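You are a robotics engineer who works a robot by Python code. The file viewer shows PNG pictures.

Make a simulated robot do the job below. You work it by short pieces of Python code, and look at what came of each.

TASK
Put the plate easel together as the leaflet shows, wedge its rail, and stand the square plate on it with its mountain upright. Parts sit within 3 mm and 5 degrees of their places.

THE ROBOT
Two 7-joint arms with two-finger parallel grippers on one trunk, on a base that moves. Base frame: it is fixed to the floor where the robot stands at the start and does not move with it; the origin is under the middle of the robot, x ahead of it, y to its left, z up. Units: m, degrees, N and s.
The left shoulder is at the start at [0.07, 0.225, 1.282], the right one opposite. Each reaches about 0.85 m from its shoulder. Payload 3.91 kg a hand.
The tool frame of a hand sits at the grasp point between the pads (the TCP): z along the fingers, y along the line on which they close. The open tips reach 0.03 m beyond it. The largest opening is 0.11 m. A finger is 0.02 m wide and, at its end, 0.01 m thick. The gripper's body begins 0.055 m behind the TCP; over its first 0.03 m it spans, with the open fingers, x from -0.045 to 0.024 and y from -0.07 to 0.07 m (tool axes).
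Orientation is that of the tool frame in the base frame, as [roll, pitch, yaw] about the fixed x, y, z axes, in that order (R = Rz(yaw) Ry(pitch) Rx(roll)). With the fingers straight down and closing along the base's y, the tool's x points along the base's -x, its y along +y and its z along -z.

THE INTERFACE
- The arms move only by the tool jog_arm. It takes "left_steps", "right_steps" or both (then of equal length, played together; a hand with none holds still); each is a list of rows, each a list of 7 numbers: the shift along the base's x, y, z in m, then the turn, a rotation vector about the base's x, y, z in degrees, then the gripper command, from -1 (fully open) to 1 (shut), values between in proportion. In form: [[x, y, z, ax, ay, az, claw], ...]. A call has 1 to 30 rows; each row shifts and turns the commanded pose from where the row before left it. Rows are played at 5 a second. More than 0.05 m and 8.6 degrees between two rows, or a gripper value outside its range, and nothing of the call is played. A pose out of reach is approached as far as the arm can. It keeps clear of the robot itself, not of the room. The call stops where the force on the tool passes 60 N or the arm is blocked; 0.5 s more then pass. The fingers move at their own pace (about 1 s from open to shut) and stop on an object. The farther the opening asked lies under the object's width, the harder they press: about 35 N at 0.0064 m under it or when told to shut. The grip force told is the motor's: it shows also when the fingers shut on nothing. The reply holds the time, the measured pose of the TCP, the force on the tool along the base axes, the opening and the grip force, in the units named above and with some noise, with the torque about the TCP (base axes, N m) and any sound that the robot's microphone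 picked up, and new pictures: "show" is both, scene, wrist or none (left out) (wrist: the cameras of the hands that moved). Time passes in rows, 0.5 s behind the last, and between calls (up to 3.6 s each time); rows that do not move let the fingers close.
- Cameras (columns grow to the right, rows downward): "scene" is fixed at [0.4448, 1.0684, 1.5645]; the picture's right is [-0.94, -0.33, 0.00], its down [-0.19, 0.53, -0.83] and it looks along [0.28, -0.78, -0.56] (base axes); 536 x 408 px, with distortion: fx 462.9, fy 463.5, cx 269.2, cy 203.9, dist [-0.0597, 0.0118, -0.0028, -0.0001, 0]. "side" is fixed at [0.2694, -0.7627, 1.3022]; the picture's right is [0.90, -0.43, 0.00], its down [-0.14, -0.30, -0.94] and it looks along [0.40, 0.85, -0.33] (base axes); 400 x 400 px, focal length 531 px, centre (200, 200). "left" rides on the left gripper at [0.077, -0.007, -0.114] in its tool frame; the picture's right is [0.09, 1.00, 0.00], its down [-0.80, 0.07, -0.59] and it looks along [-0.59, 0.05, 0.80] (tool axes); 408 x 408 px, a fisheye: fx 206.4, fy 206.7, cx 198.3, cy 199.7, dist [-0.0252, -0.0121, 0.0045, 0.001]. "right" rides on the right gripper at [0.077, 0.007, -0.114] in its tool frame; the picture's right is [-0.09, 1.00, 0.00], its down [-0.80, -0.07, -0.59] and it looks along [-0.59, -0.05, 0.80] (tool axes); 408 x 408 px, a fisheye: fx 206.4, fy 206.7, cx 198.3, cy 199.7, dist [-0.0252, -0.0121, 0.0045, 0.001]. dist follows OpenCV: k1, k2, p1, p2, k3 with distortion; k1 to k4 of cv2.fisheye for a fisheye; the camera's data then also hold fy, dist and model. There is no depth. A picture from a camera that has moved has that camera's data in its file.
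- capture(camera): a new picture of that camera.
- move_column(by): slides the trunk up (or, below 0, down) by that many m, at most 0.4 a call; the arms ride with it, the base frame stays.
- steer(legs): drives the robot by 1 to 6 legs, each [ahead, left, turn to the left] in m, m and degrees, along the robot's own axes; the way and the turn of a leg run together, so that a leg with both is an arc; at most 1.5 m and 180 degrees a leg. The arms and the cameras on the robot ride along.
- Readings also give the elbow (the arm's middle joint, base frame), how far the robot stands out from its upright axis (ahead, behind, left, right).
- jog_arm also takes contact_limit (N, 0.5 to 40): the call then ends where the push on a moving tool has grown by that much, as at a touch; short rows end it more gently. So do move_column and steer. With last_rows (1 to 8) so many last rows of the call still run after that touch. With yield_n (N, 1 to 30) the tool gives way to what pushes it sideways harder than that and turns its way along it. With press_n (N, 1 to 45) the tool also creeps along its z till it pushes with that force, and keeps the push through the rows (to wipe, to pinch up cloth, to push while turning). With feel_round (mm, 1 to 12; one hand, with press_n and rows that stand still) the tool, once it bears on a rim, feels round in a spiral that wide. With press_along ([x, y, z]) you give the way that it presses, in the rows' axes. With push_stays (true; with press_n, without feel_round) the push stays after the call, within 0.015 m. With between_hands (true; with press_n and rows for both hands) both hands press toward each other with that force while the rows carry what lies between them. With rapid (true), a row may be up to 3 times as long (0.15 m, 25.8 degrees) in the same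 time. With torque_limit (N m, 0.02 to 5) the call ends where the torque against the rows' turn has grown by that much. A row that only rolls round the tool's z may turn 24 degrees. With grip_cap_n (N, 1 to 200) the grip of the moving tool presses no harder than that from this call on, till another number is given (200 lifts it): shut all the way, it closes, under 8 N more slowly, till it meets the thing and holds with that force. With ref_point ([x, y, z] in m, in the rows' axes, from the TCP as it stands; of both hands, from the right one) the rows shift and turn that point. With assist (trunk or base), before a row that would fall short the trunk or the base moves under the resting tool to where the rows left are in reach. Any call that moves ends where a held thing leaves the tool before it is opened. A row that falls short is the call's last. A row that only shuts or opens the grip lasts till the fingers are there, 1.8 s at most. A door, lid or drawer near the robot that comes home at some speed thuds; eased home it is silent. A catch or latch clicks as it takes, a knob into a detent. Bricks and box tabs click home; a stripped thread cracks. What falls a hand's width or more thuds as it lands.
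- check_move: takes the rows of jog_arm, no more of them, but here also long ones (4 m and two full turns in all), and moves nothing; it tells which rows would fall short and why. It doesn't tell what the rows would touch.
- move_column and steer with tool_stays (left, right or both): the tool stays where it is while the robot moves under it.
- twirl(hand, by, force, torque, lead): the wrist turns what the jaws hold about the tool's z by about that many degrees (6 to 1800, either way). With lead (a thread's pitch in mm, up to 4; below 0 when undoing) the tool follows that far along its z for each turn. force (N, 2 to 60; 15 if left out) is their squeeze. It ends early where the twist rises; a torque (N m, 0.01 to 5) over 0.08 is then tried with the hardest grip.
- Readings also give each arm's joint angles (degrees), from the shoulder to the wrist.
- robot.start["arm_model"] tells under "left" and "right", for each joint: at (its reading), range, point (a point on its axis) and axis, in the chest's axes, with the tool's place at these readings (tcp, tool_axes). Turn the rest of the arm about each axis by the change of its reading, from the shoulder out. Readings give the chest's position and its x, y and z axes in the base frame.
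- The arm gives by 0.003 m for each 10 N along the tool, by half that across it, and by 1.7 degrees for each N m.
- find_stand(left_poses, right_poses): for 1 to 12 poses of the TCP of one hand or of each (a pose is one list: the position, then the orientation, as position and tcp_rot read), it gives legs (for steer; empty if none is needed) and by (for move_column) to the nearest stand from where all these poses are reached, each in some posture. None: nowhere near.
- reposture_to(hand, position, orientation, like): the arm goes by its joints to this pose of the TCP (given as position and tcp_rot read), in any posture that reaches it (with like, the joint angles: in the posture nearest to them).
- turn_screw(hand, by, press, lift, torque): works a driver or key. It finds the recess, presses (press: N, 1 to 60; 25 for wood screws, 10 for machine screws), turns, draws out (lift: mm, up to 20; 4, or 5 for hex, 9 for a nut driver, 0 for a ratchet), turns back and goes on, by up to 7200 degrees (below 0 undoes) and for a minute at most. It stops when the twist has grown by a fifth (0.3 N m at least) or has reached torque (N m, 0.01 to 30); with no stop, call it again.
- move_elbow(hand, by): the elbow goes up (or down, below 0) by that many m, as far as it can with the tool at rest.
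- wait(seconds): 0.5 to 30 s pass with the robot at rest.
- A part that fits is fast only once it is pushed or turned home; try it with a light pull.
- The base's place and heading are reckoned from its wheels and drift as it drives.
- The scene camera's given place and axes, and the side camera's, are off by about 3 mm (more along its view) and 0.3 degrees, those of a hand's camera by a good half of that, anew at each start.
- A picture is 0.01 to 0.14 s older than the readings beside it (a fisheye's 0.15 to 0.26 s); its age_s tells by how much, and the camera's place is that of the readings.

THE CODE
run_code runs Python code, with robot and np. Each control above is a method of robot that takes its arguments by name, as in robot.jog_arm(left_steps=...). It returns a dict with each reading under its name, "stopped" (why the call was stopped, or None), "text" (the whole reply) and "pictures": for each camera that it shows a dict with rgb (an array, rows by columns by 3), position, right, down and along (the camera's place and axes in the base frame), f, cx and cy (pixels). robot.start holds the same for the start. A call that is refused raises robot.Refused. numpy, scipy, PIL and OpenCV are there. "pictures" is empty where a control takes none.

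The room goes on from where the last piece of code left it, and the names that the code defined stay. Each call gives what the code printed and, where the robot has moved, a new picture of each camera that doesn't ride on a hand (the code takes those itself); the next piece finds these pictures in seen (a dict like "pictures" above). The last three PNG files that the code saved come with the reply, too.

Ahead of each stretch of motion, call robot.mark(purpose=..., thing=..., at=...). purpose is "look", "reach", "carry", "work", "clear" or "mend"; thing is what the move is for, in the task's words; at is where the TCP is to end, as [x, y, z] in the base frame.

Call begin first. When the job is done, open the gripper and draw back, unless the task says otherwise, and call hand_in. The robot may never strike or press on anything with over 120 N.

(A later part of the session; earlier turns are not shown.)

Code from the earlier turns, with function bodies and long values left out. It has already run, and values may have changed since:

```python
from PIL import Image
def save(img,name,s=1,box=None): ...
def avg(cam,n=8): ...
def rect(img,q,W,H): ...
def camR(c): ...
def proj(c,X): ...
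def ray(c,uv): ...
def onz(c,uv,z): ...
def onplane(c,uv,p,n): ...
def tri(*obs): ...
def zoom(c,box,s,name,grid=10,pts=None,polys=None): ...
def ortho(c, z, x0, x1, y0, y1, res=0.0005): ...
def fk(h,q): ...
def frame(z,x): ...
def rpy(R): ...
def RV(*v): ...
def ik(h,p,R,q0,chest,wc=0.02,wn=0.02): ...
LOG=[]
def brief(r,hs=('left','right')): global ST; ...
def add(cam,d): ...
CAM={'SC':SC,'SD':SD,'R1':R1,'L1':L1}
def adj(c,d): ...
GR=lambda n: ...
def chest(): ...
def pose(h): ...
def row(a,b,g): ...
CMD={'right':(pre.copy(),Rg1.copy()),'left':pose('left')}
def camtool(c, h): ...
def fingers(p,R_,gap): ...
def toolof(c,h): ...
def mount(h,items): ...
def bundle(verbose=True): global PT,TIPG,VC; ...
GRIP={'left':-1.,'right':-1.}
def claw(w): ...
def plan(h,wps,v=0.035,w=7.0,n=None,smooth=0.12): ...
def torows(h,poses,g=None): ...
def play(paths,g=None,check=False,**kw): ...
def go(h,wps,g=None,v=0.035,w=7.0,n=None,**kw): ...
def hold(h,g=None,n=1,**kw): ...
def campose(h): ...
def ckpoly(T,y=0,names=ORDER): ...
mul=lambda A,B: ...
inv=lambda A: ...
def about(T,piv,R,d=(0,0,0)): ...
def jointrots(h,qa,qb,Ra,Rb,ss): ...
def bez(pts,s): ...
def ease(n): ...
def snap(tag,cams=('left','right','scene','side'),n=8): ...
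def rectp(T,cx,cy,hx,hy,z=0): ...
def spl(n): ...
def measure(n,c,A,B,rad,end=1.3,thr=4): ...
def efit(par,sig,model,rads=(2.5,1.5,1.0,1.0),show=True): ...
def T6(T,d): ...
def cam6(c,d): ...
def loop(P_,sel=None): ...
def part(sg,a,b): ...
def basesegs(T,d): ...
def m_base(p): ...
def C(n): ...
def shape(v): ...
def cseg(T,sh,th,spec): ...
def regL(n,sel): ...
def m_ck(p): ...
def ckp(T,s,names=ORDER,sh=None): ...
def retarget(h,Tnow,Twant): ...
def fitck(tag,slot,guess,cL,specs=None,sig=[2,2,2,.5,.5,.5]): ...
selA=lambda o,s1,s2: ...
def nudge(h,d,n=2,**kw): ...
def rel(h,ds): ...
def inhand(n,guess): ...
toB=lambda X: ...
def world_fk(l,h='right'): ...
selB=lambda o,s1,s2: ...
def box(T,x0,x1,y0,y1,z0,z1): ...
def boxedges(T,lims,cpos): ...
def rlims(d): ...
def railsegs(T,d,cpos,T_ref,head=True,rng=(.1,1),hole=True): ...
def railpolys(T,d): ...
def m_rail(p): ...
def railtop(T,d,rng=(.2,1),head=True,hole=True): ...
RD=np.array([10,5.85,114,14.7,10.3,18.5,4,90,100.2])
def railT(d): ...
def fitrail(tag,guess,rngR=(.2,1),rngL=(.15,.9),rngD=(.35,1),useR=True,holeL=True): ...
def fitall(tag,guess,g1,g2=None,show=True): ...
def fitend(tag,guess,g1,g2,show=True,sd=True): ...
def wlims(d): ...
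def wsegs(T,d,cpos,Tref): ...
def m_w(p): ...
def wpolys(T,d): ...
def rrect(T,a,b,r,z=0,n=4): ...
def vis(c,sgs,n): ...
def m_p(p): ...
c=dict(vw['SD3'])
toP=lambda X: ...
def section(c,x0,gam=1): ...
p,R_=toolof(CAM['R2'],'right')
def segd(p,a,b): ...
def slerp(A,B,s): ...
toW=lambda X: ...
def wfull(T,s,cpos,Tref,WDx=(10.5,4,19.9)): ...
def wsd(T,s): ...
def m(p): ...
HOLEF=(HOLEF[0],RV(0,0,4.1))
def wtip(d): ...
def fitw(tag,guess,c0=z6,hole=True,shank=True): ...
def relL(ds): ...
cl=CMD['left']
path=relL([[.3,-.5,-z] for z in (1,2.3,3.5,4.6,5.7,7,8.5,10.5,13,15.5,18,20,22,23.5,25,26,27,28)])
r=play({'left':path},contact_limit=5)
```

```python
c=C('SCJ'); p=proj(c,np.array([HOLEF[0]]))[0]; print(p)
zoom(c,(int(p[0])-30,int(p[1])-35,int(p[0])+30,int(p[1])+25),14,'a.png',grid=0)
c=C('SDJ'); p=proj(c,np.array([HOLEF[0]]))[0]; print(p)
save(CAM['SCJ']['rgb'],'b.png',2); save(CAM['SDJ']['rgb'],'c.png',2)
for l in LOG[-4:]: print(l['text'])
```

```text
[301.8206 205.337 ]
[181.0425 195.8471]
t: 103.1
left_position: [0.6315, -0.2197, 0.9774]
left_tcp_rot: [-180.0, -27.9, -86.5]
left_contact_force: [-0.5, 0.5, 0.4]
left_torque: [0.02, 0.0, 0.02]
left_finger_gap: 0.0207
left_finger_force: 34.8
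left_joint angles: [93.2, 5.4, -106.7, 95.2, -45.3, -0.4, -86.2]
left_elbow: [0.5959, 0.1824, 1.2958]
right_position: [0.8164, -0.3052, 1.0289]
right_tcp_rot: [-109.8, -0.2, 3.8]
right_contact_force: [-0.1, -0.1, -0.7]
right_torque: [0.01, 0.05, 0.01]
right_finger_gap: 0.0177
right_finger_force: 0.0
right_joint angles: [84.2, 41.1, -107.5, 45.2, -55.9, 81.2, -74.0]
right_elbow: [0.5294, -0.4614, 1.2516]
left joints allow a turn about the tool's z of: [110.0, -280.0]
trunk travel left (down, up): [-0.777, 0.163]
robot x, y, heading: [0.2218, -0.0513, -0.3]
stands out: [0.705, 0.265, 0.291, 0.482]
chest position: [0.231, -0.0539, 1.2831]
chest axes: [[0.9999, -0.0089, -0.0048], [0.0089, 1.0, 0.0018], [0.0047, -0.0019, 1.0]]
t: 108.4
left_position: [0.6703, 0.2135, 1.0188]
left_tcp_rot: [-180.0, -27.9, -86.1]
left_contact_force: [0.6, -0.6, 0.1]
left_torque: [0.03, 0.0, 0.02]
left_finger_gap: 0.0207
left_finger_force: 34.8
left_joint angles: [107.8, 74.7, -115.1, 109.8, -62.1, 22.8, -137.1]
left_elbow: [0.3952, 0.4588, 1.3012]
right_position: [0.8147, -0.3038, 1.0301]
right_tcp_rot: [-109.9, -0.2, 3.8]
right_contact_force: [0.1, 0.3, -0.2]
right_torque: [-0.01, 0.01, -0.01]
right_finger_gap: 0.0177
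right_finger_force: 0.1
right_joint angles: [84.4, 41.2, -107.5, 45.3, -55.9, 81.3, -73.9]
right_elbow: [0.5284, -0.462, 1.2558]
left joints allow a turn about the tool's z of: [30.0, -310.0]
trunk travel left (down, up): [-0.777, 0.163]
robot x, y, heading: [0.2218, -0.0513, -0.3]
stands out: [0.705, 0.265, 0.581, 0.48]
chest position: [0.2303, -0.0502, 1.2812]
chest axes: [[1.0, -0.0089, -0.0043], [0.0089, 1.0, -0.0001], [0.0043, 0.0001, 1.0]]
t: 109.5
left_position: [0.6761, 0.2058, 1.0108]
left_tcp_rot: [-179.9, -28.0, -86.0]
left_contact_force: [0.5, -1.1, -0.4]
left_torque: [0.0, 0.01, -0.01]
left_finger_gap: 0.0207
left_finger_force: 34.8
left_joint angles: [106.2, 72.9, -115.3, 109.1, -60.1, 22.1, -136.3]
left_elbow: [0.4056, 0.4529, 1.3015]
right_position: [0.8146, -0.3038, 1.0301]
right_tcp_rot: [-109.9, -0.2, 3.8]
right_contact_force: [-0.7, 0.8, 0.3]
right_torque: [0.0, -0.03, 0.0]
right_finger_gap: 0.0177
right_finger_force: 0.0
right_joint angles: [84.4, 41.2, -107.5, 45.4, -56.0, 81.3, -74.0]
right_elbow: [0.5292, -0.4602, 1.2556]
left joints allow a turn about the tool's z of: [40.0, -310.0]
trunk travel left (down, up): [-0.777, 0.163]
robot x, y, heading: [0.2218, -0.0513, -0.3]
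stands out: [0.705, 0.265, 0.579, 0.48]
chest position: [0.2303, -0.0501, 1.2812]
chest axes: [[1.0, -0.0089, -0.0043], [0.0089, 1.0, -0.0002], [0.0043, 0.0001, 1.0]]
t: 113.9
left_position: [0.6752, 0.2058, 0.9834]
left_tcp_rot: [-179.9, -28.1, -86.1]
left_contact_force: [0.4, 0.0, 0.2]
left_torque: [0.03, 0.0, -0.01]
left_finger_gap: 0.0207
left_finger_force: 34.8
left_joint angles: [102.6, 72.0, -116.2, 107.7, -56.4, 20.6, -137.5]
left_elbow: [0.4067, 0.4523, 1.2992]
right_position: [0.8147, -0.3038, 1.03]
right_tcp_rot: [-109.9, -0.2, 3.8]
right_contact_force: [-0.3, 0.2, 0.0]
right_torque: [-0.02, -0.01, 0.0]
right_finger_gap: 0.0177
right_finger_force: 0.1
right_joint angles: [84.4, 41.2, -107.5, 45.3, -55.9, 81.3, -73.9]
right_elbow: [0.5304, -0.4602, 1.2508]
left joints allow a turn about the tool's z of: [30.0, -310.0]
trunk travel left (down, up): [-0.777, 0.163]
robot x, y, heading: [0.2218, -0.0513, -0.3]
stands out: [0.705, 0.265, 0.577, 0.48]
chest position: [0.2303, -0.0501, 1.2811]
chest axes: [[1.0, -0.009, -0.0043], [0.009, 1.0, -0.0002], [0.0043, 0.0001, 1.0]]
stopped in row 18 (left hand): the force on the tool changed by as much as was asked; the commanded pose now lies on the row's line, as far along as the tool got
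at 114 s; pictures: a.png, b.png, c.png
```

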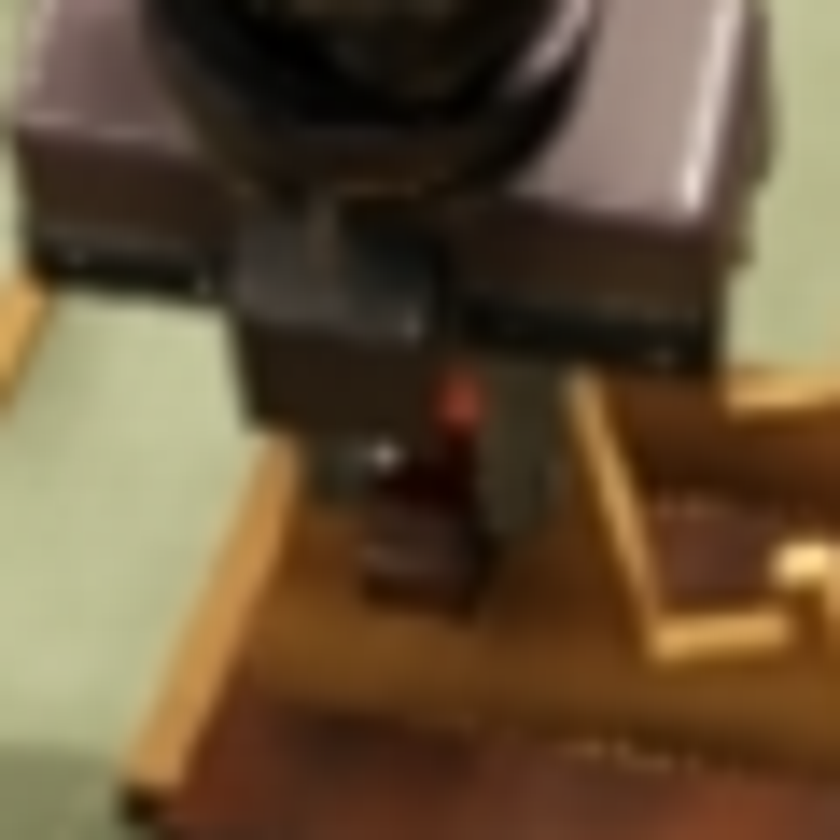

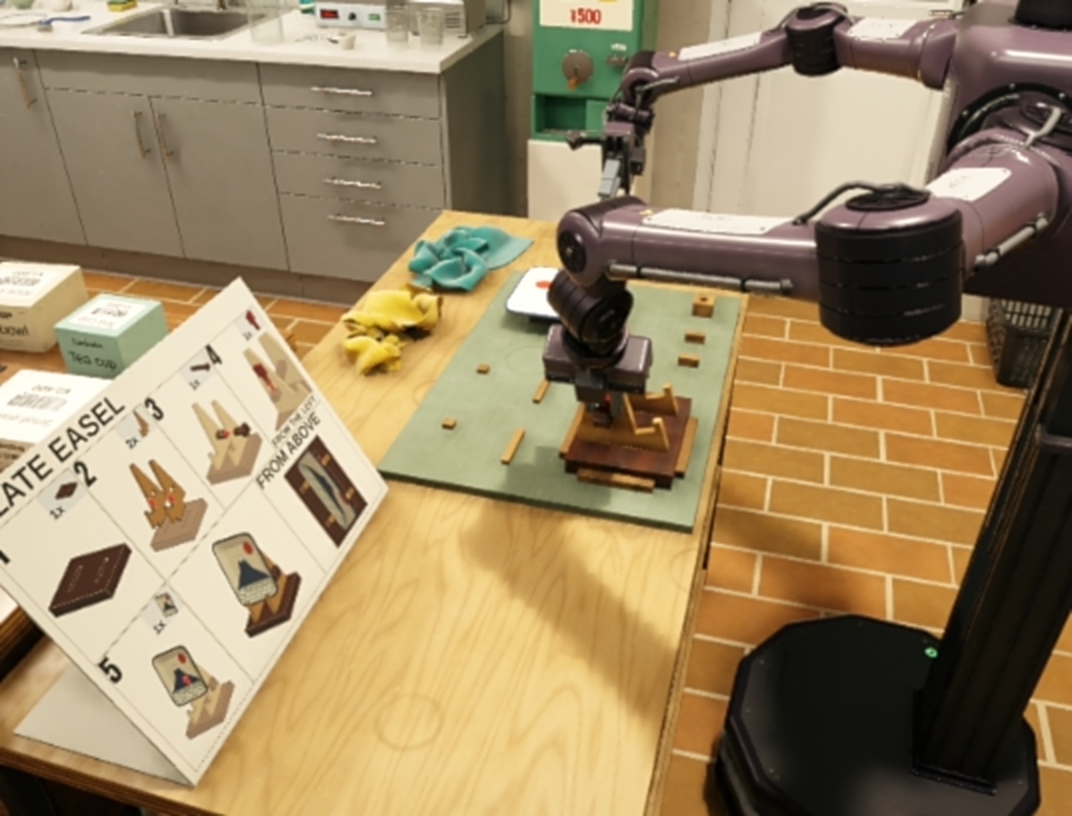

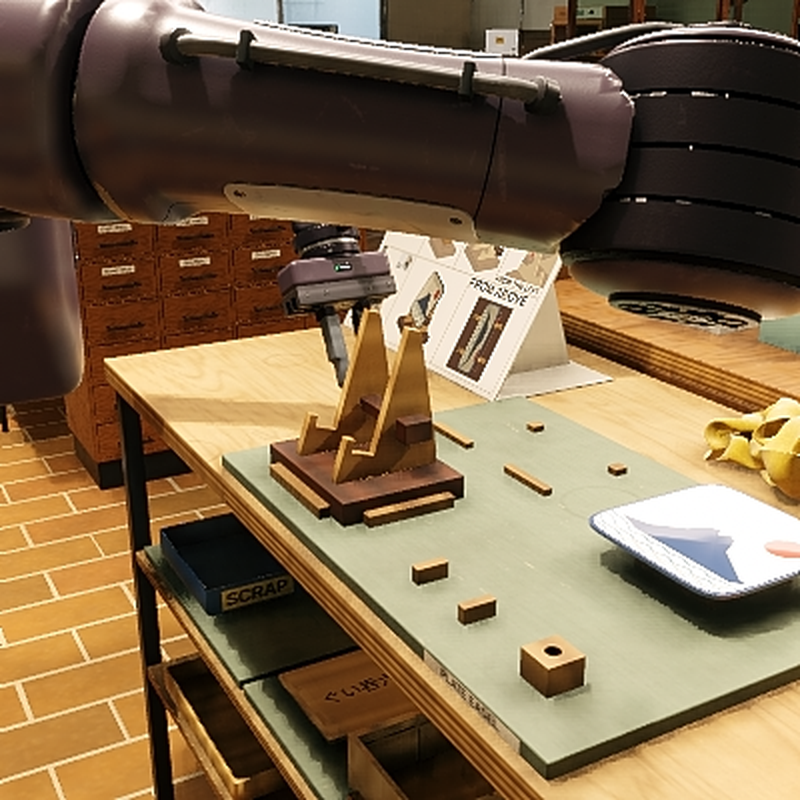

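```python
robot.mark(purpose='work',thing='wedge',at=[0.6752,0.2058,0.982])
r=hold('left',n=7,press_n=18,press_along=[0,0,-1]); print(r['text'].split('\n')[-2:])
print(campose('left')[0])
```

```text
t 115.4 stopped: None chest [ 0.2278 -0.0507  1.2807]
  left [0.6772 0.2067 0.9822] [-179.8  -28.5  -86.2] F [-3.9  0.7 17.9] T [-0.3   0.07 -0.07] gap 0.0207 34.9 q [ 102.    71.7 -116.1  106.7  -56.    21.3 -138.2]
  + left_mean force [-2.68, 1.99, 15.95]
  + right_mean force [0.3, 0.09, -0.21]
  + left joints allow a turn about the tool's z of [30.0, -310.0]
  off [ 2.   0.9 -1.2] [-0.4861 -0.2115 -0.5053]
['chest position: [0.2278, -0.0507, 1.2807]', 'chest axes: [[1.0, -0.009, -0.0021], [0.009, 1.0, 0.0005], [0.0021, -0.0005, 1.0]]']
[0.6758 0.206  0.9828]
at 115 s; pictures: scene, side
```

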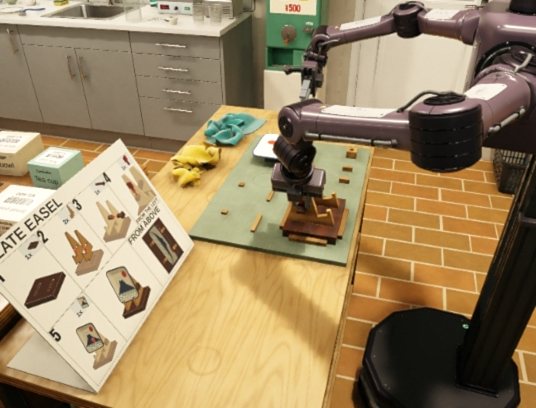

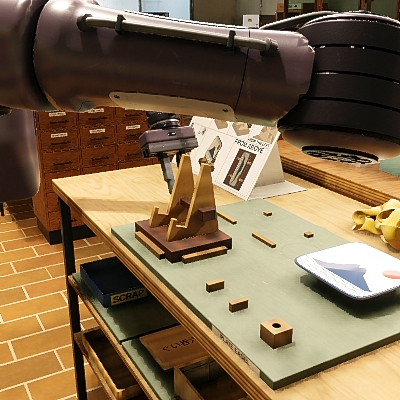

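```python
print(r['text'])
rr=robot.capture(camera='left'); print(rr.keys())
print(rr['text'])
snap('K',('left',))
save(CAM['LK']['rgb'],'a.png',8,box=(150,110,290,230)); save(CAM['LJ']['rgb'],'b.png',8,box=(150,110,290,230))
```

```text
t: 115.4
left_position: [0.6772, 0.2067, 0.9822]
left_tcp_rot: [-179.8, -28.5, -86.2]
left_contact_force: [-3.9, 0.7, 17.9]
left_mean force: [-2.68, 1.99, 15.95]
left_torque: [-0.3, 0.07, -0.07]
left_finger_gap: 0.0207
left_finger_force: 34.9
left_joint angles: [102.0, 71.7, -116.1, 106.7, -56.0, 21.3, -138.2]
left_elbow: [0.4064, 0.4523, 1.2983]
right_position: [0.814, -0.3047, 1.0283]
right_tcp_rot: [-110.1, -0.1, 3.7]
right_contact_force: [-0.7, -0.5, 0.3]
right_mean force: [0.3, 0.09, -0.21]
right_torque: [0.0, 0.01, 0.01]
right_finger_gap: 0.0177
right_finger_force: 0.0
right_joint angles: [84.3, 40.8, -107.8, 44.8, -55.6, 81.6, -73.8]
right_elbow: [0.5305, -0.459, 1.2516]
left joints allow a turn about the tool's z of: [30.0, -310.0]
trunk travel left (down, up): [-0.777, 0.163]
robot x, y, heading: [0.2218, -0.0513, -0.3]
stands out: [0.703, 0.265, 0.576, 0.479]
chest position: [0.2278, -0.0507, 1.2807]
chest axes: [[1.0, -0.009, -0.0021], [0.009, 1.0, 0.0005], [0.0021, -0.0005, 1.0]]
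dict_keys(['stopped', 'text', 'taken', 'pictures'])
taken
at 115 s; pictures: a.png, b.png
```

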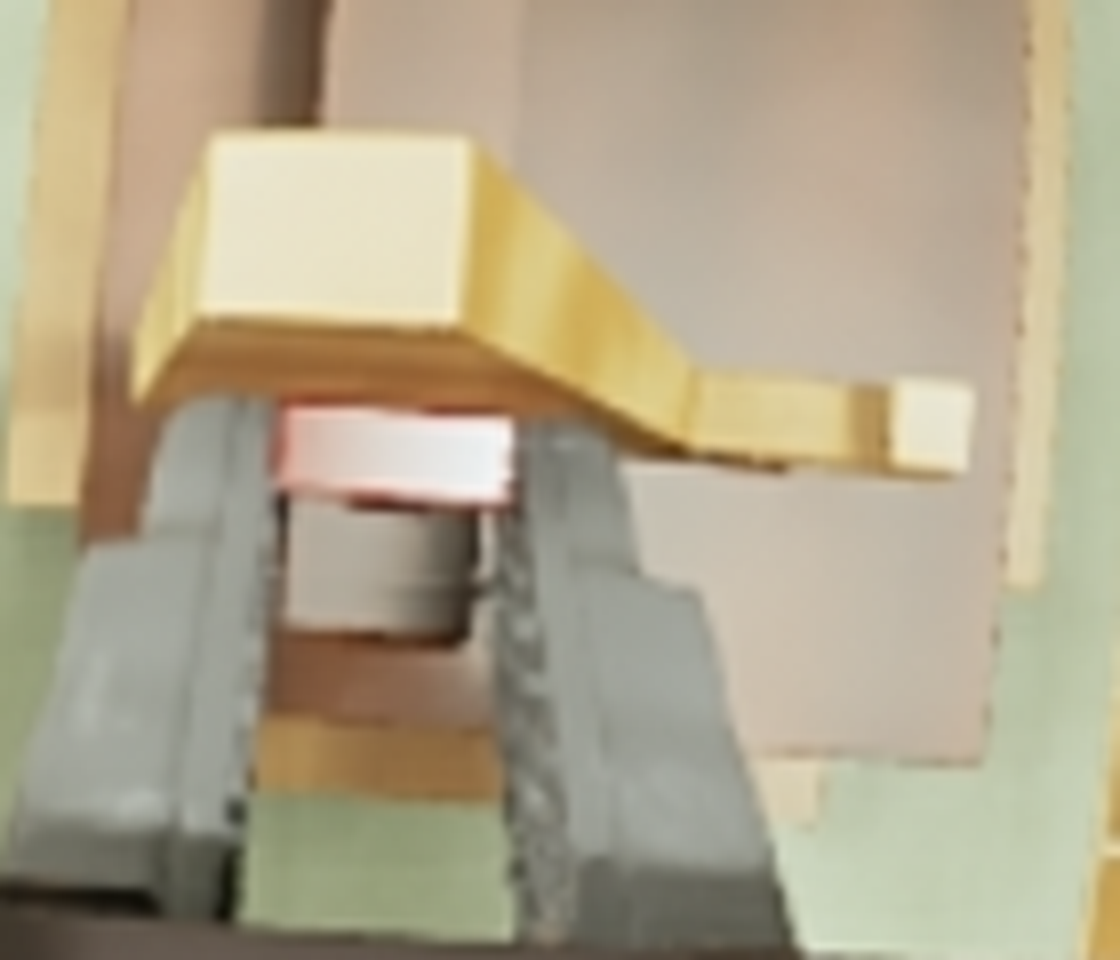

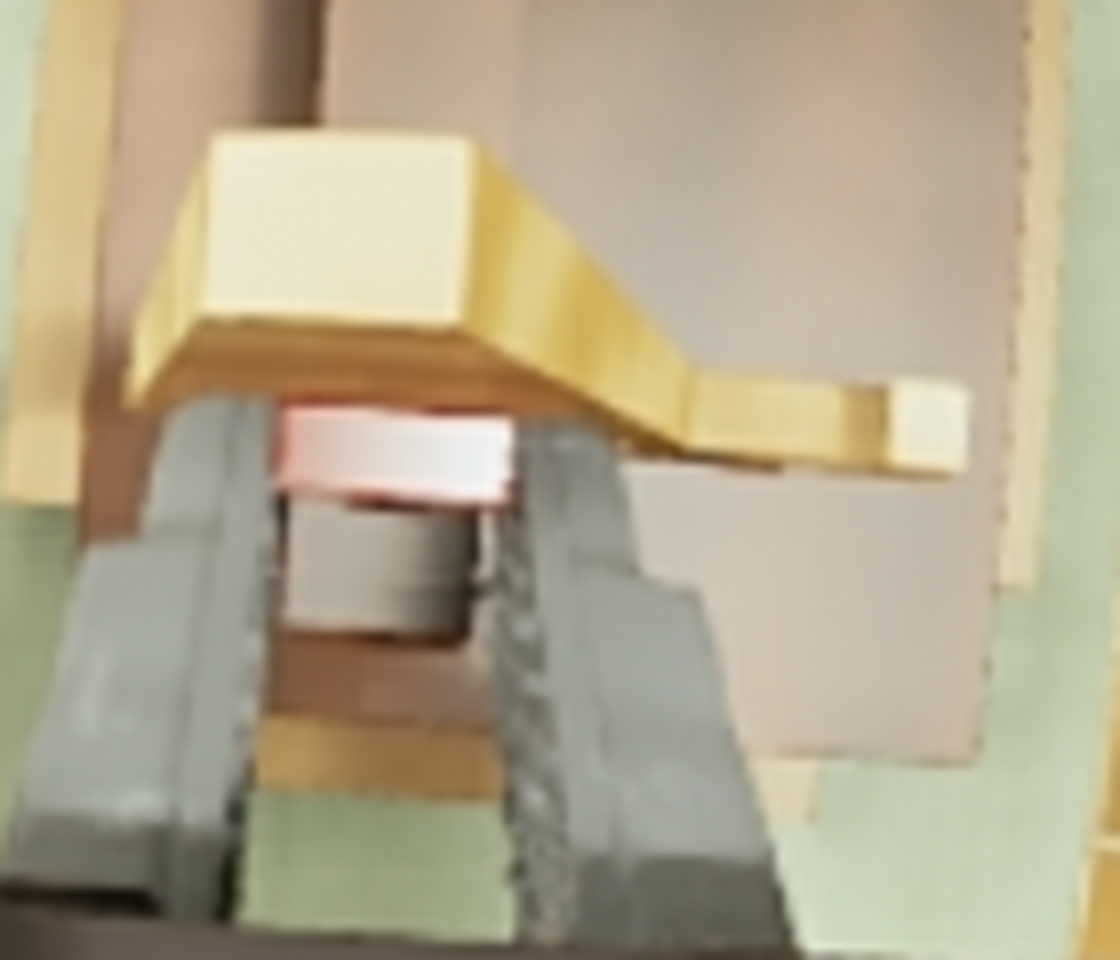

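```python
CMD['left']=(np.array([0.6755,0.2059,0.9829]),CMD['left'][1])
robot.mark(purpose='work',thing='wedge',at=[0.6755,0.2059,0.985])
r=play({'left':rel('left',[[0,0,.7],[0,0,1.4],[0,0,2.1],[0,0,2.1],[0,0,2.1],[0,0,2.1]])},contact_limit=2.0)
print(r['text'].split('\n')[-1])
snap('M',('left',))
save(CAM['LM']['rgb'],'a.png',8,box=(150,110,290,230))
```

```text
t 116.3 stopped: stopped in row 2 (left hand): the force on the tool changed by as much as was asked; the commanded pose now lies on the row's line, as far along as the tool got chest [ 0.2321 -0.0498  1.2812]
  left [0.6775 0.2069 0.9826] [-179.9  -28.1  -85.8] F [0.7 0.2 1.3] T [ 0.01 -0.03  0.  ] gap 0.0207 34.7 q [ 102.1   72.  -115.6  107.4  -56.7   20.7 -137.5]
  + left joints allow a turn about the tool's z of [30.0, -310.0]
  + stopped in row 2 (left hand) the force on the tool changed by as much as was asked; the commanded pose now lies on the row's line, as far along as the tool got
stopped in row 2 (left hand): the force on the tool changed by as much as was asked; the commanded pose now lies on the row's line, as far along as the tool got
at 116 s; pictures: scene, side, a.png
```

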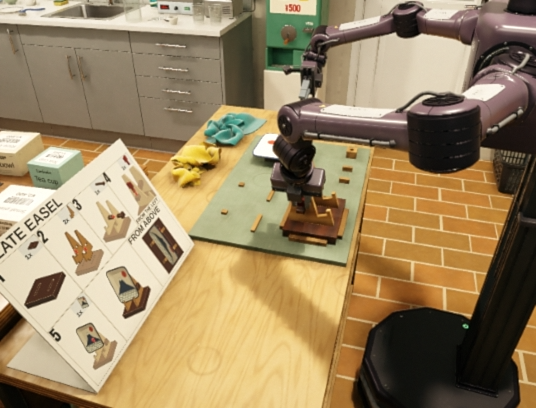

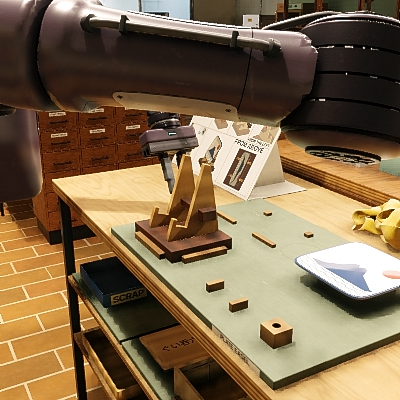

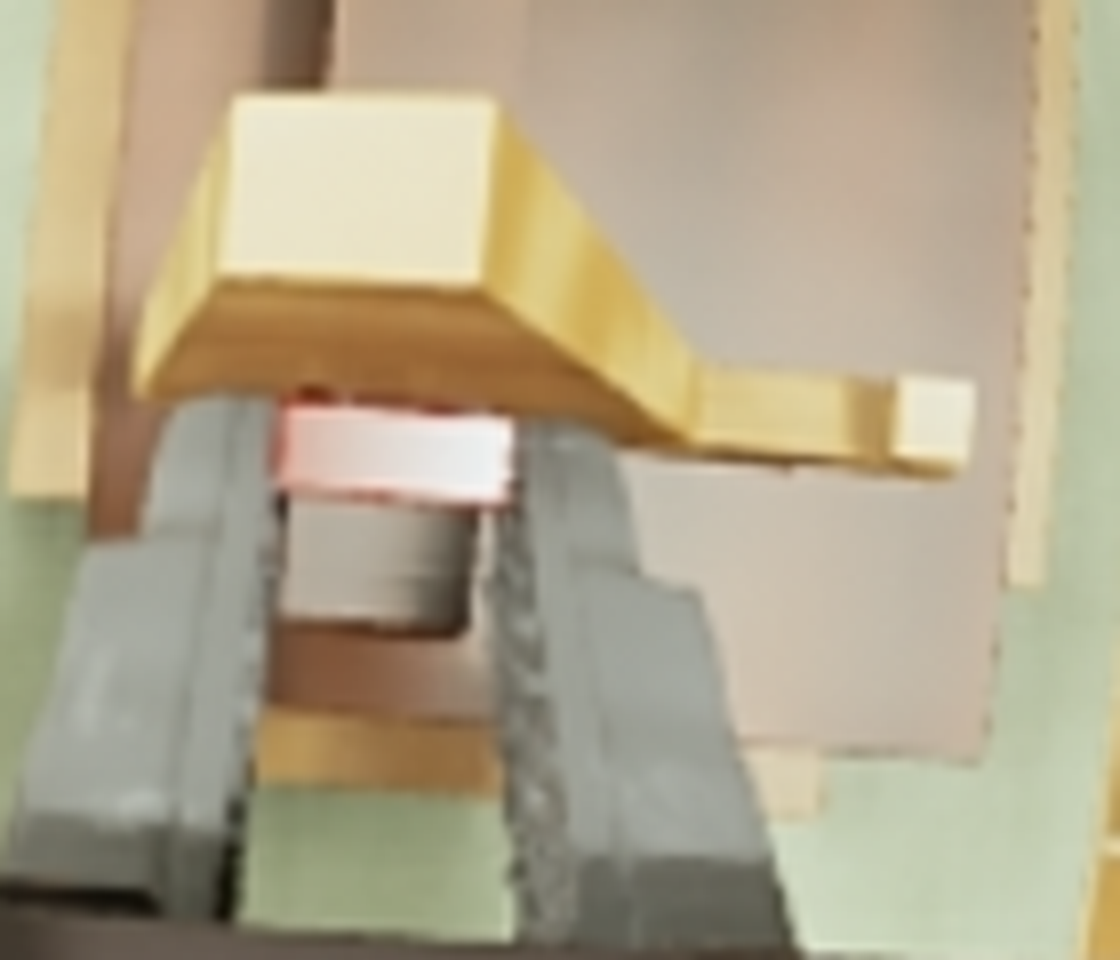

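```python
snap('M',('scene','side','right'))
def pair(a,b,box,s,name):
    A=Image.fromarray(CAM[a]['rgb']).crop(box); B=Image.fromarray(CAM[b]['rgb']).crop(box)
    D=np.clip(128+2*(np.asarray(B,float)-np.asarray(A,float)),0,255).astype(np.uint8)
    im=np.hstack([np.asarray(A),np.asarray(B),D]); save(im,name,s)
pair('SDJ','SDM',(130,140,240,270),5,'a.png')
pair('LJ','LM',(140,0,300,230),3.5,'b.png')
pair('SCJ','SCM',(275,170,355,250),7,'c.png')
print(toolof(CAM['LJ'],'left')[0],toolof(CAM['LK'],'left')[0],toolof(CAM['LM'],'left')[0])
```

```text
[0.6743 0.2056 0.9825] [0.6758 0.206  0.9828] [0.6773 0.2065 0.9825]
at 116 s; pictures: a.png, b.png, c.png
```

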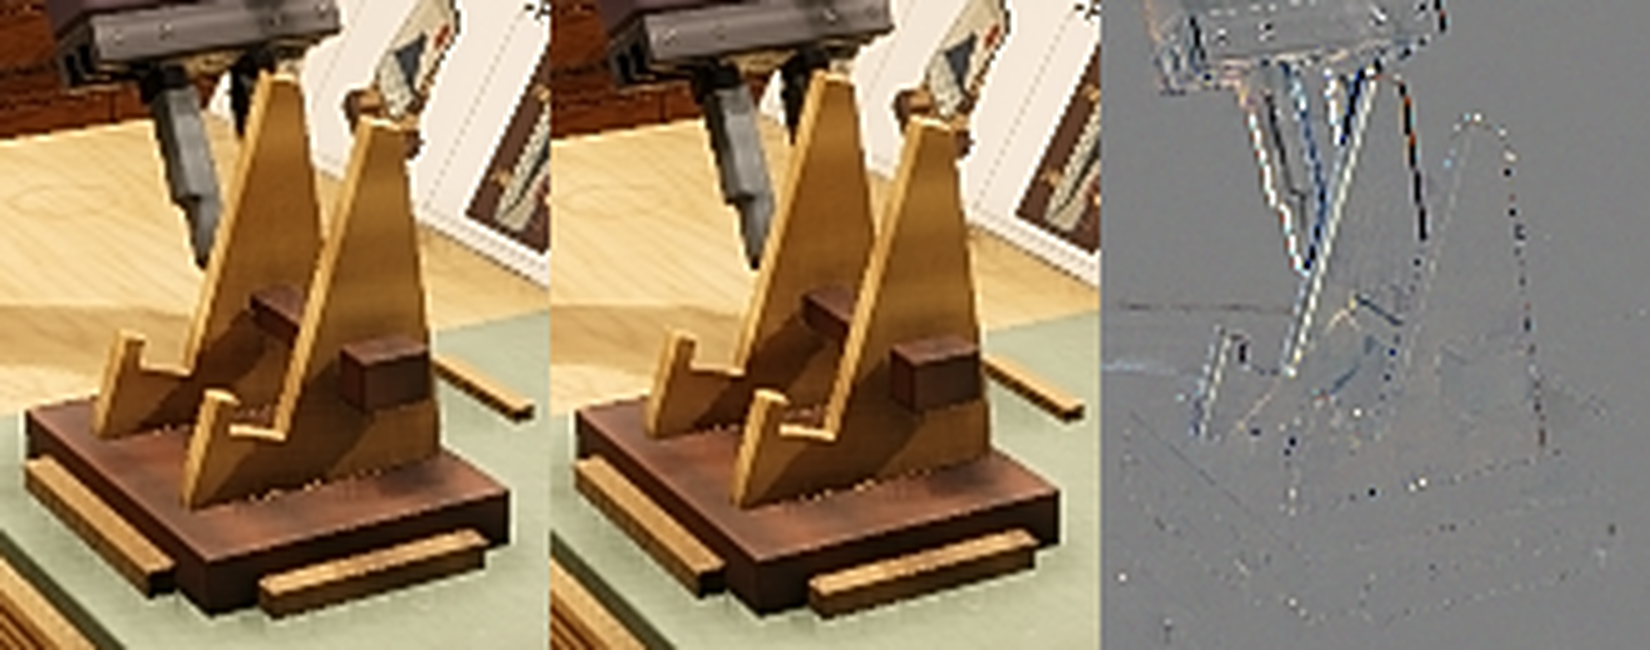

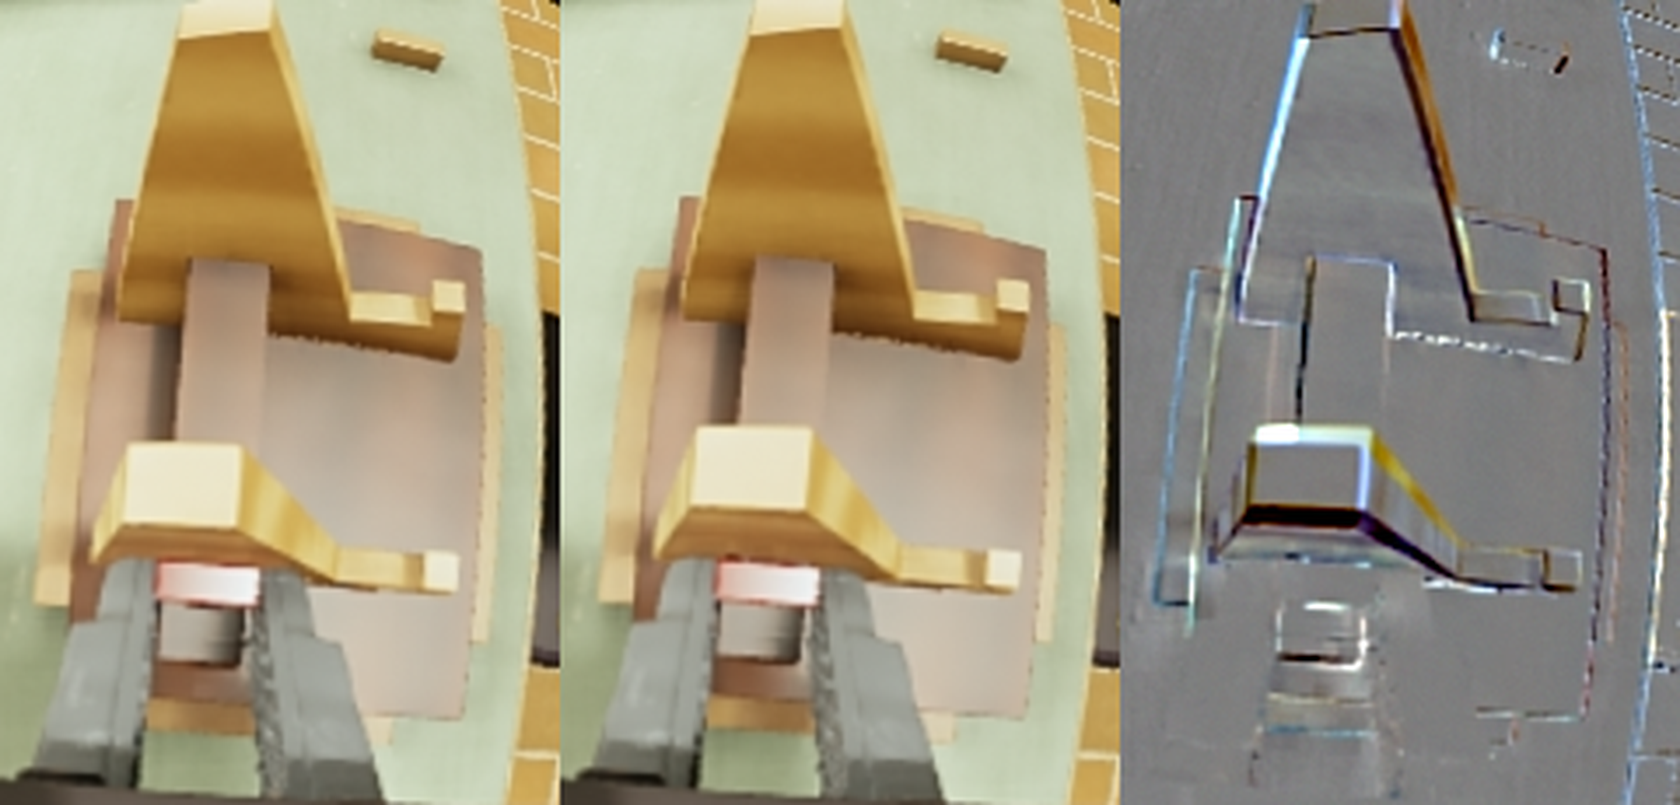

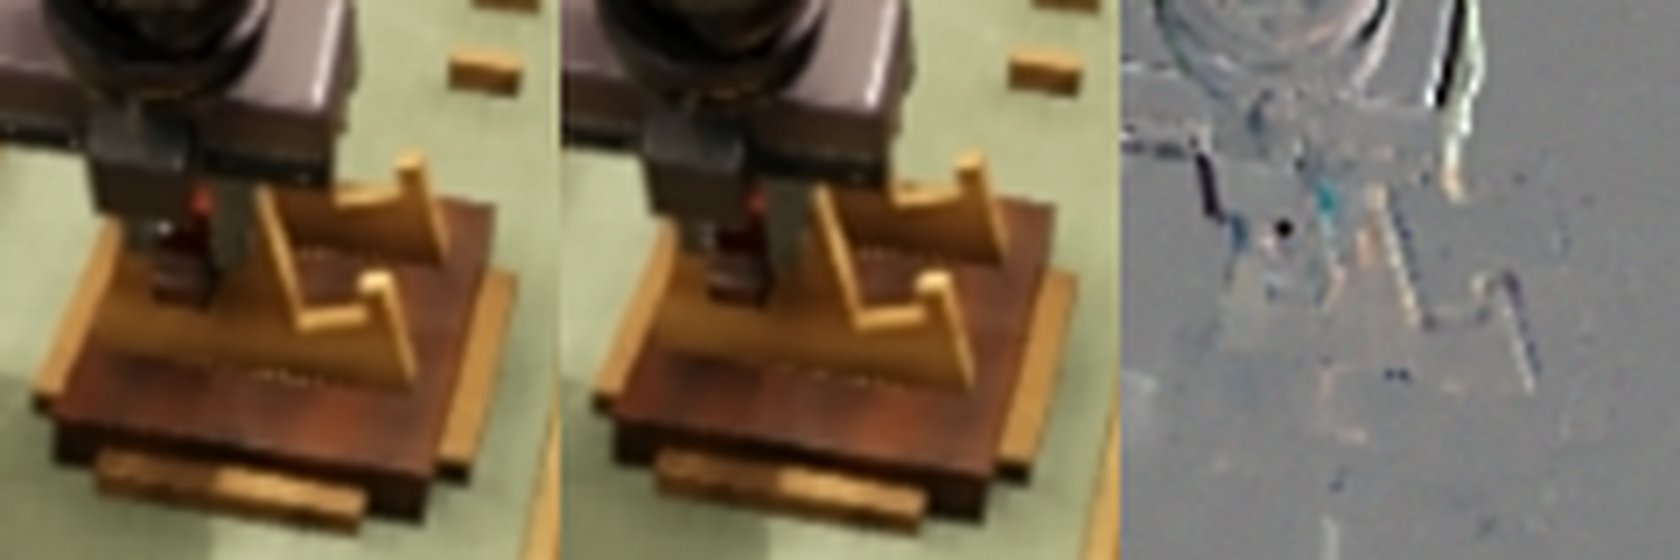

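```python
r=play({'left':rel('left',[[-.3,0,.8],[-.6,0,1.6],[-.6,0,2.4],[-.6,0,2.4],[-.6,0,2.4],[-.6,0,2.4]])},contact_limit=3.5)
snap('N')
pair('SDM','SDN',(130,140,240,270),5,'a.png')
pair('LM','LN',(140,0,300,230),3.5,'b.png')
pair('SCM','SCN',(275,170,355,250),7,'c.png')
```

```text
t 117.7 stopped: None chest [ 0.2317 -0.0499  1.2814]
  left [0.6755 0.2068 0.9851] [180.  -28.1 -85.8] F [-0.1 -0.1 -0.8] T [ 0.02 -0.01  0.01] gap 0.0207 35.1 q [ 102.3   72.2 -115.5  107.7  -57.1   20.7 -137.4]
  + left_mean force [-0.12, 0.15, 0.02]
  + right_mean force [0.39, 0.3, -0.07]
  + left joints allow a turn about the tool's z of [30.0, -310.0]
  off [-1.4081 -0.0486  0.0985] [-0.0997 -0.0075 -0.2   ]
at 118 s; pictures: scene, side, a.png, b.png, c.png
```

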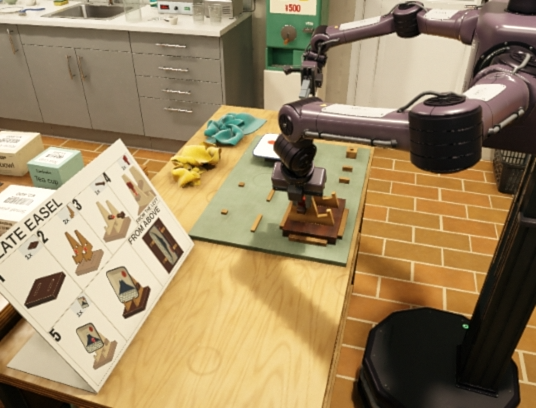

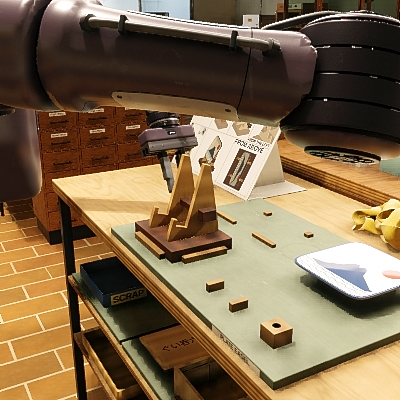

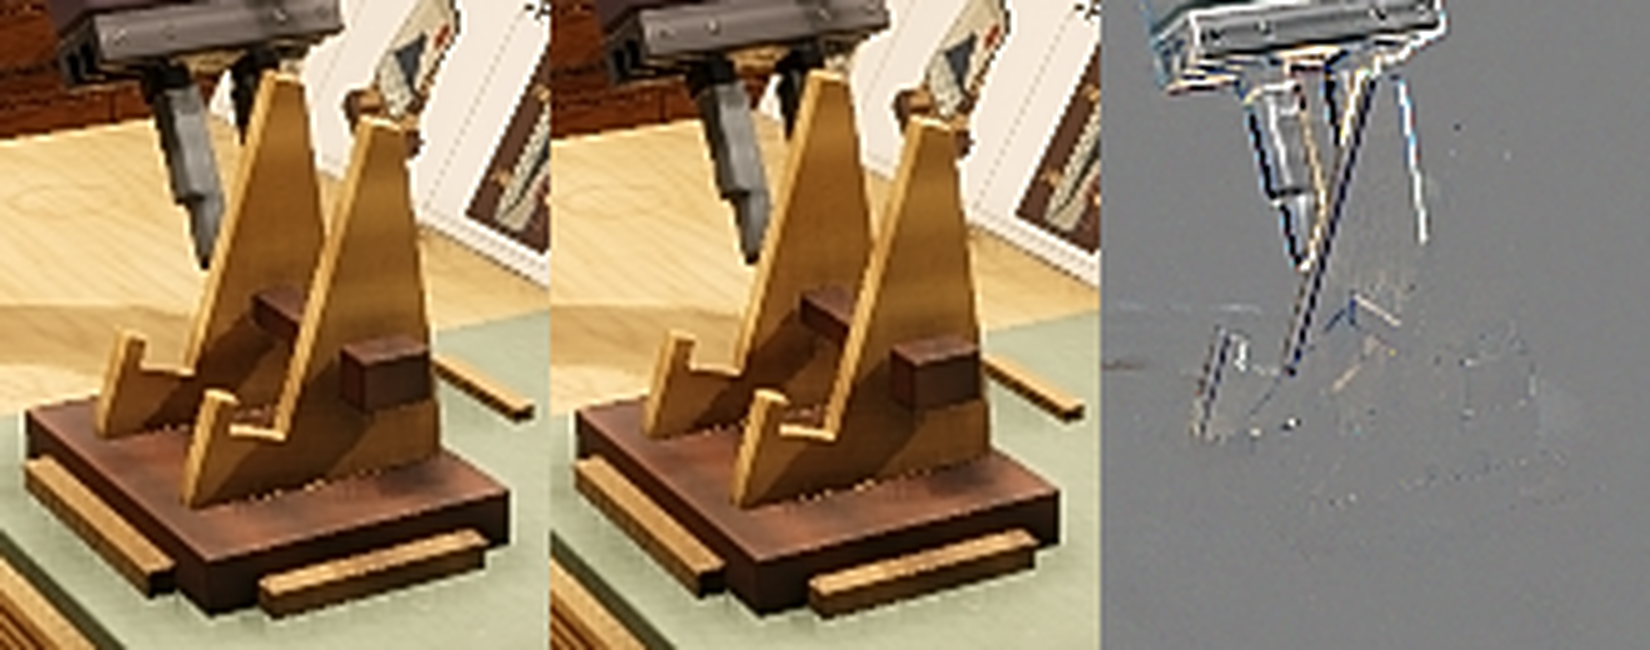

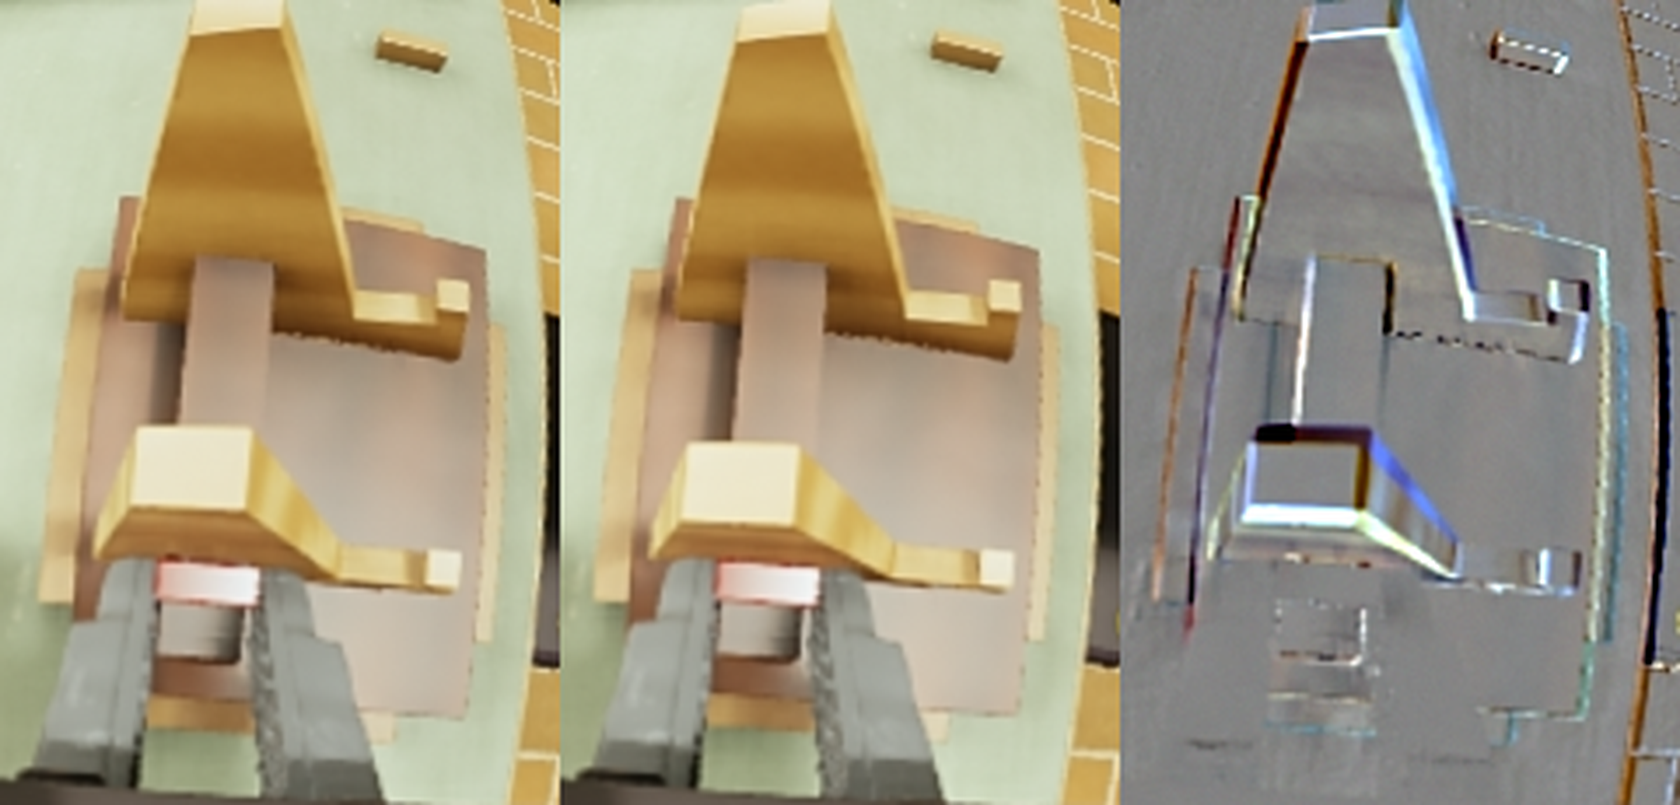

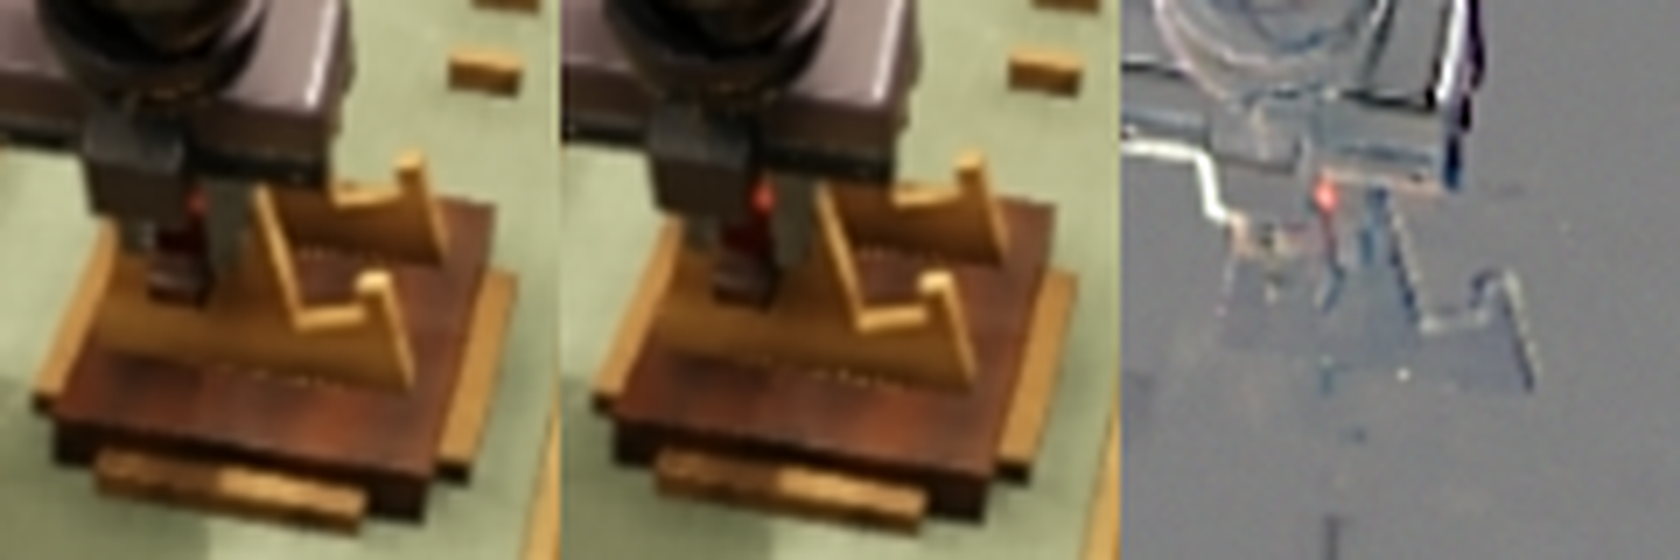

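```python
print(sorted(CAM.keys()))
for k in sorted(CAM):
    if k[0] in 'LR': print(k,toolof(CAM[k],'left' if k[0]=='L' else 'right')[0],end=' | ')
save(CAM['SCJ']['rgb'],'a.png',8,box=(0,135,200,300))
save(CAM['LJ']['rgb'],'b.png',8,box=(0,215,110,400))
print(RD)
```

```text
['L1', 'L2', 'LA', 'LB', 'LC', 'LD', 'LE', 'LF', 'LG', 'LH', 'LI', 'LJ', 'LK', 'LM', 'LN', 'La', 'Lb', 'Lc', 'Ld', 'Le', 'Lf', 'Lg', 'Lj', 'Lo', 'Lp', 'Lq', 'Lr', 'Ls', 'Lt', 'Lu', 'Lv', 'Lw', 'Lx', 'Ly', 'Lz', 'R1', 'R2', 'R3', 'R4', 'R5', 'R6', 'RA', 'RB', 'RC', 'RG', 'RH', 'RI', 'RJ', 'RM', 'RN', 'Ra', 'Rb', 'Rc', 'Rd', 'Re', 'Rf', 'Rg', 'Rh', 'Ri', 'Rj', 'Rk', 'Rl', 'Rm', 'Rn', 'Ro', 'Rp', 'Rq', 'Rr', 'Rs', 'Rt', 'Ru', 'Rv', 'Rw', 'Rx', 'Ry', 'Rz', 'SC', 'SC2', 'SC3', 'SCA', 'SCB', 'SCC', 'SCF', 'SCG', 'SCH', 'SCI', 'SCJ', 'SCM', 'SCN', 'SCa', 'SCb', 'SCc', 'SCd', 'SCe', 'SCf', 'SCg', 'SCj', 'SCo', 'SCp', 'SCq', 'SCr', 'SCs', 'SCt', 'SCu', 'SCv', 'SCw', 'SCx', 'SCy', 'SCz', 'SD', 'SD2', 'SD3', 'SDA', 'SDB', 'SDC', 'SDD', 'SDE', 'SDF', 'SDG', 'SDH', 'SDI', 'SDJ', 'SDM', 'SDN', 'SDa', 'SDb', 'SDc', 'SDd', 'SDe', 'SDf', 'SDg', 'SDh', 'SDj', 'SDk', 'SDm', 'SDo', 'SDp', 'SDq', 'SDr', 'SDs', 'SDt', 'SDu', 'SDv', 'SDw', 'SDx', 'SDy', 'SDz']
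L1 [0.5272 0.0092 1.2161] | L2 [0.5186 0.1701 0.9765] | LA [0.5185 0.1703 0.9767] | LB [0.5186 0.1703 0.9767] | LC [ 0.6344 -0.2112  0.9684] | LD [ 0.6325 -0.2154  0.933 ] | LE [ 0.6319 -0.2181  0.9327] | LF [ 0.6318 -0.2184  0.9771] | LG [0.6713 0.215  1.0191] | LH [0.6751 0.2071 1.0086] | LI [0.6743 0.2056 0.9825] | LJ [0.6743 0.2056 0.9825] | LK [0.6758 0.206  0.9828] | LM [0.6773 0.2065 0.9825] | LN [0.6745 0.2067 0.9847] | La [0.5188 0.1705 0.9765] | Lb [0.5188 0.1705 0.9765] | Lc [0.5189 0.1705 0.9765] | Ld [0.5189 0.1706 0.9764] | Le [0.5189 0.1704 0.9765] | Lf [0.5187 0.1703 0.9765] | Lg [0.5187 0.1704 0.9766] | Lj [0.5186 0.1698 0.9767] | Lo [0.5188 0.1704 0.9765] | Lp [0.5188 0.1704 0.9765] | Lq [0.5188 0.1706 0.9764] | Lr [0.5186 0.1699 0.9767] | Ls [0.5187 0.1699 0.9767] | Lt [0.5188 0.1705 0.9765] | Lu [0.5183 0.1712 0.9765] | Lv [0.5184 0.1713 0.9764] | Lw [0.5182 0.1713 0.9765] | Lx [0.5187 0.1702 0.9767] | Ly [0.5187 0.1706 0.9766] | Lz [0.5187 0.1706 0.9766] | R1 [ 0.6171 -0.2598  1.1958] | R2 [ 0.6964 -0.2144  0.9889] | R3 [ 0.6955 -0.2144  0.9131] | R4 [ 0.6959 -0.2137  0.9061] | R5 [ 0.6957 -0.2137  0.9045] | R6 [ 0.6903 -0.1154  1.0372] | RA [0.6857 0.0687 0.9618] | RB [0.6856 0.0453 0.9796] | RC [ 0.8162 -0.3053  1.0283] | RG [ 0.8157 -0.3036  1.0296] | RH [ 0.8157 -0.3035  1.0296] | RI [ 0.8157 -0.3035  1.0295] | RJ [ 0.8157 -0.3035  1.0295] | RM [ 0.816  -0.3038  1.0296] | RN [ 0.8157 -0.3036  1.0296] | Ra [0.6822 0.1553 1.006 ] | Rb [0.6826 0.1525 0.995 ] | Rc [0.6807 0.1515 0.9937] | Rd [0.6809 0.1521 0.9926] | Re [0.6794 0.1522 0.9876] | Rf [0.6817 0.1523 0.9762] | Rg [0.7587 0.0062 0.9666] | Rh [0.7679 0.0045 0.9105] | Ri [0.768  0.0053 0.911 ] | Rj [0.7612 0.0018 0.9596] | Rk [0.7694 0.0308 0.9118] | Rl [0.7684 0.0307 0.9117] | Rm [0.7688 0.0297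 0.9252] | Rn [0.7546 0.0238 0.9944] | Ro [0.6844 0.0725 0.9783] | Rp [0.6826 0.0716 0.9723] | Rq [0.6861 0.0709 0.9567] | Rr [ 0.6307 -0.1721  0.9536] | Rs [ 0.6325 -0.1784  0.9133] | Rt [ 0.6941 -0.0592  0.9619] | Ru [ 0.6934 -0.0498  0.9586] | Rv [ 0.6902 -0.0226  0.9581] | Rw [ 0.691  -0.0201  0.9591] | Rx [ 0.6907 -0.0055  0.9586] | Ry [0.6898 0.0275 0.9625] | Rz [0.6861 0.0691 0.9609] | def fitw(tag,guess,c0=z6,hole=True,shank=True):
    o_,s1,s2=basesegs(TB,BD); rp=railpolys(TRn,RD); rs=loop(rp[0]); hl=loop(rp[4])
    st=cseg(TC[2],SH,TH,'+tip,tipb -tip,tipb |tip -seatin,tip +seatin,tip -seatout,seatin +seatout,seatin |lipout |lipin')+cseg(TC[1],SH,TH,'+tip,tipb |tip +seatin,tip +seatout,seatin +tipb,heel +tabf,toe')+[part(rs[1],.12,.4),part(rs[3],.6,.88),part(o_[1],.1,.9),o_[3]]
    if hole: st+=[part(hl[1],.1,.6),part(hl[3],.4,.9),part(rs[1],.8,.84),part(rs[3],.16,.2)]*3
    else: st+=[part(rs[1],.92,.99),part(rs[3],.01,.08),rs[2]]*2
[ 10.     5.85 114.    14.7   10.3   18.5    4.    90.   100.2 ]
at 118 s; pictures: a.png, b.png
```

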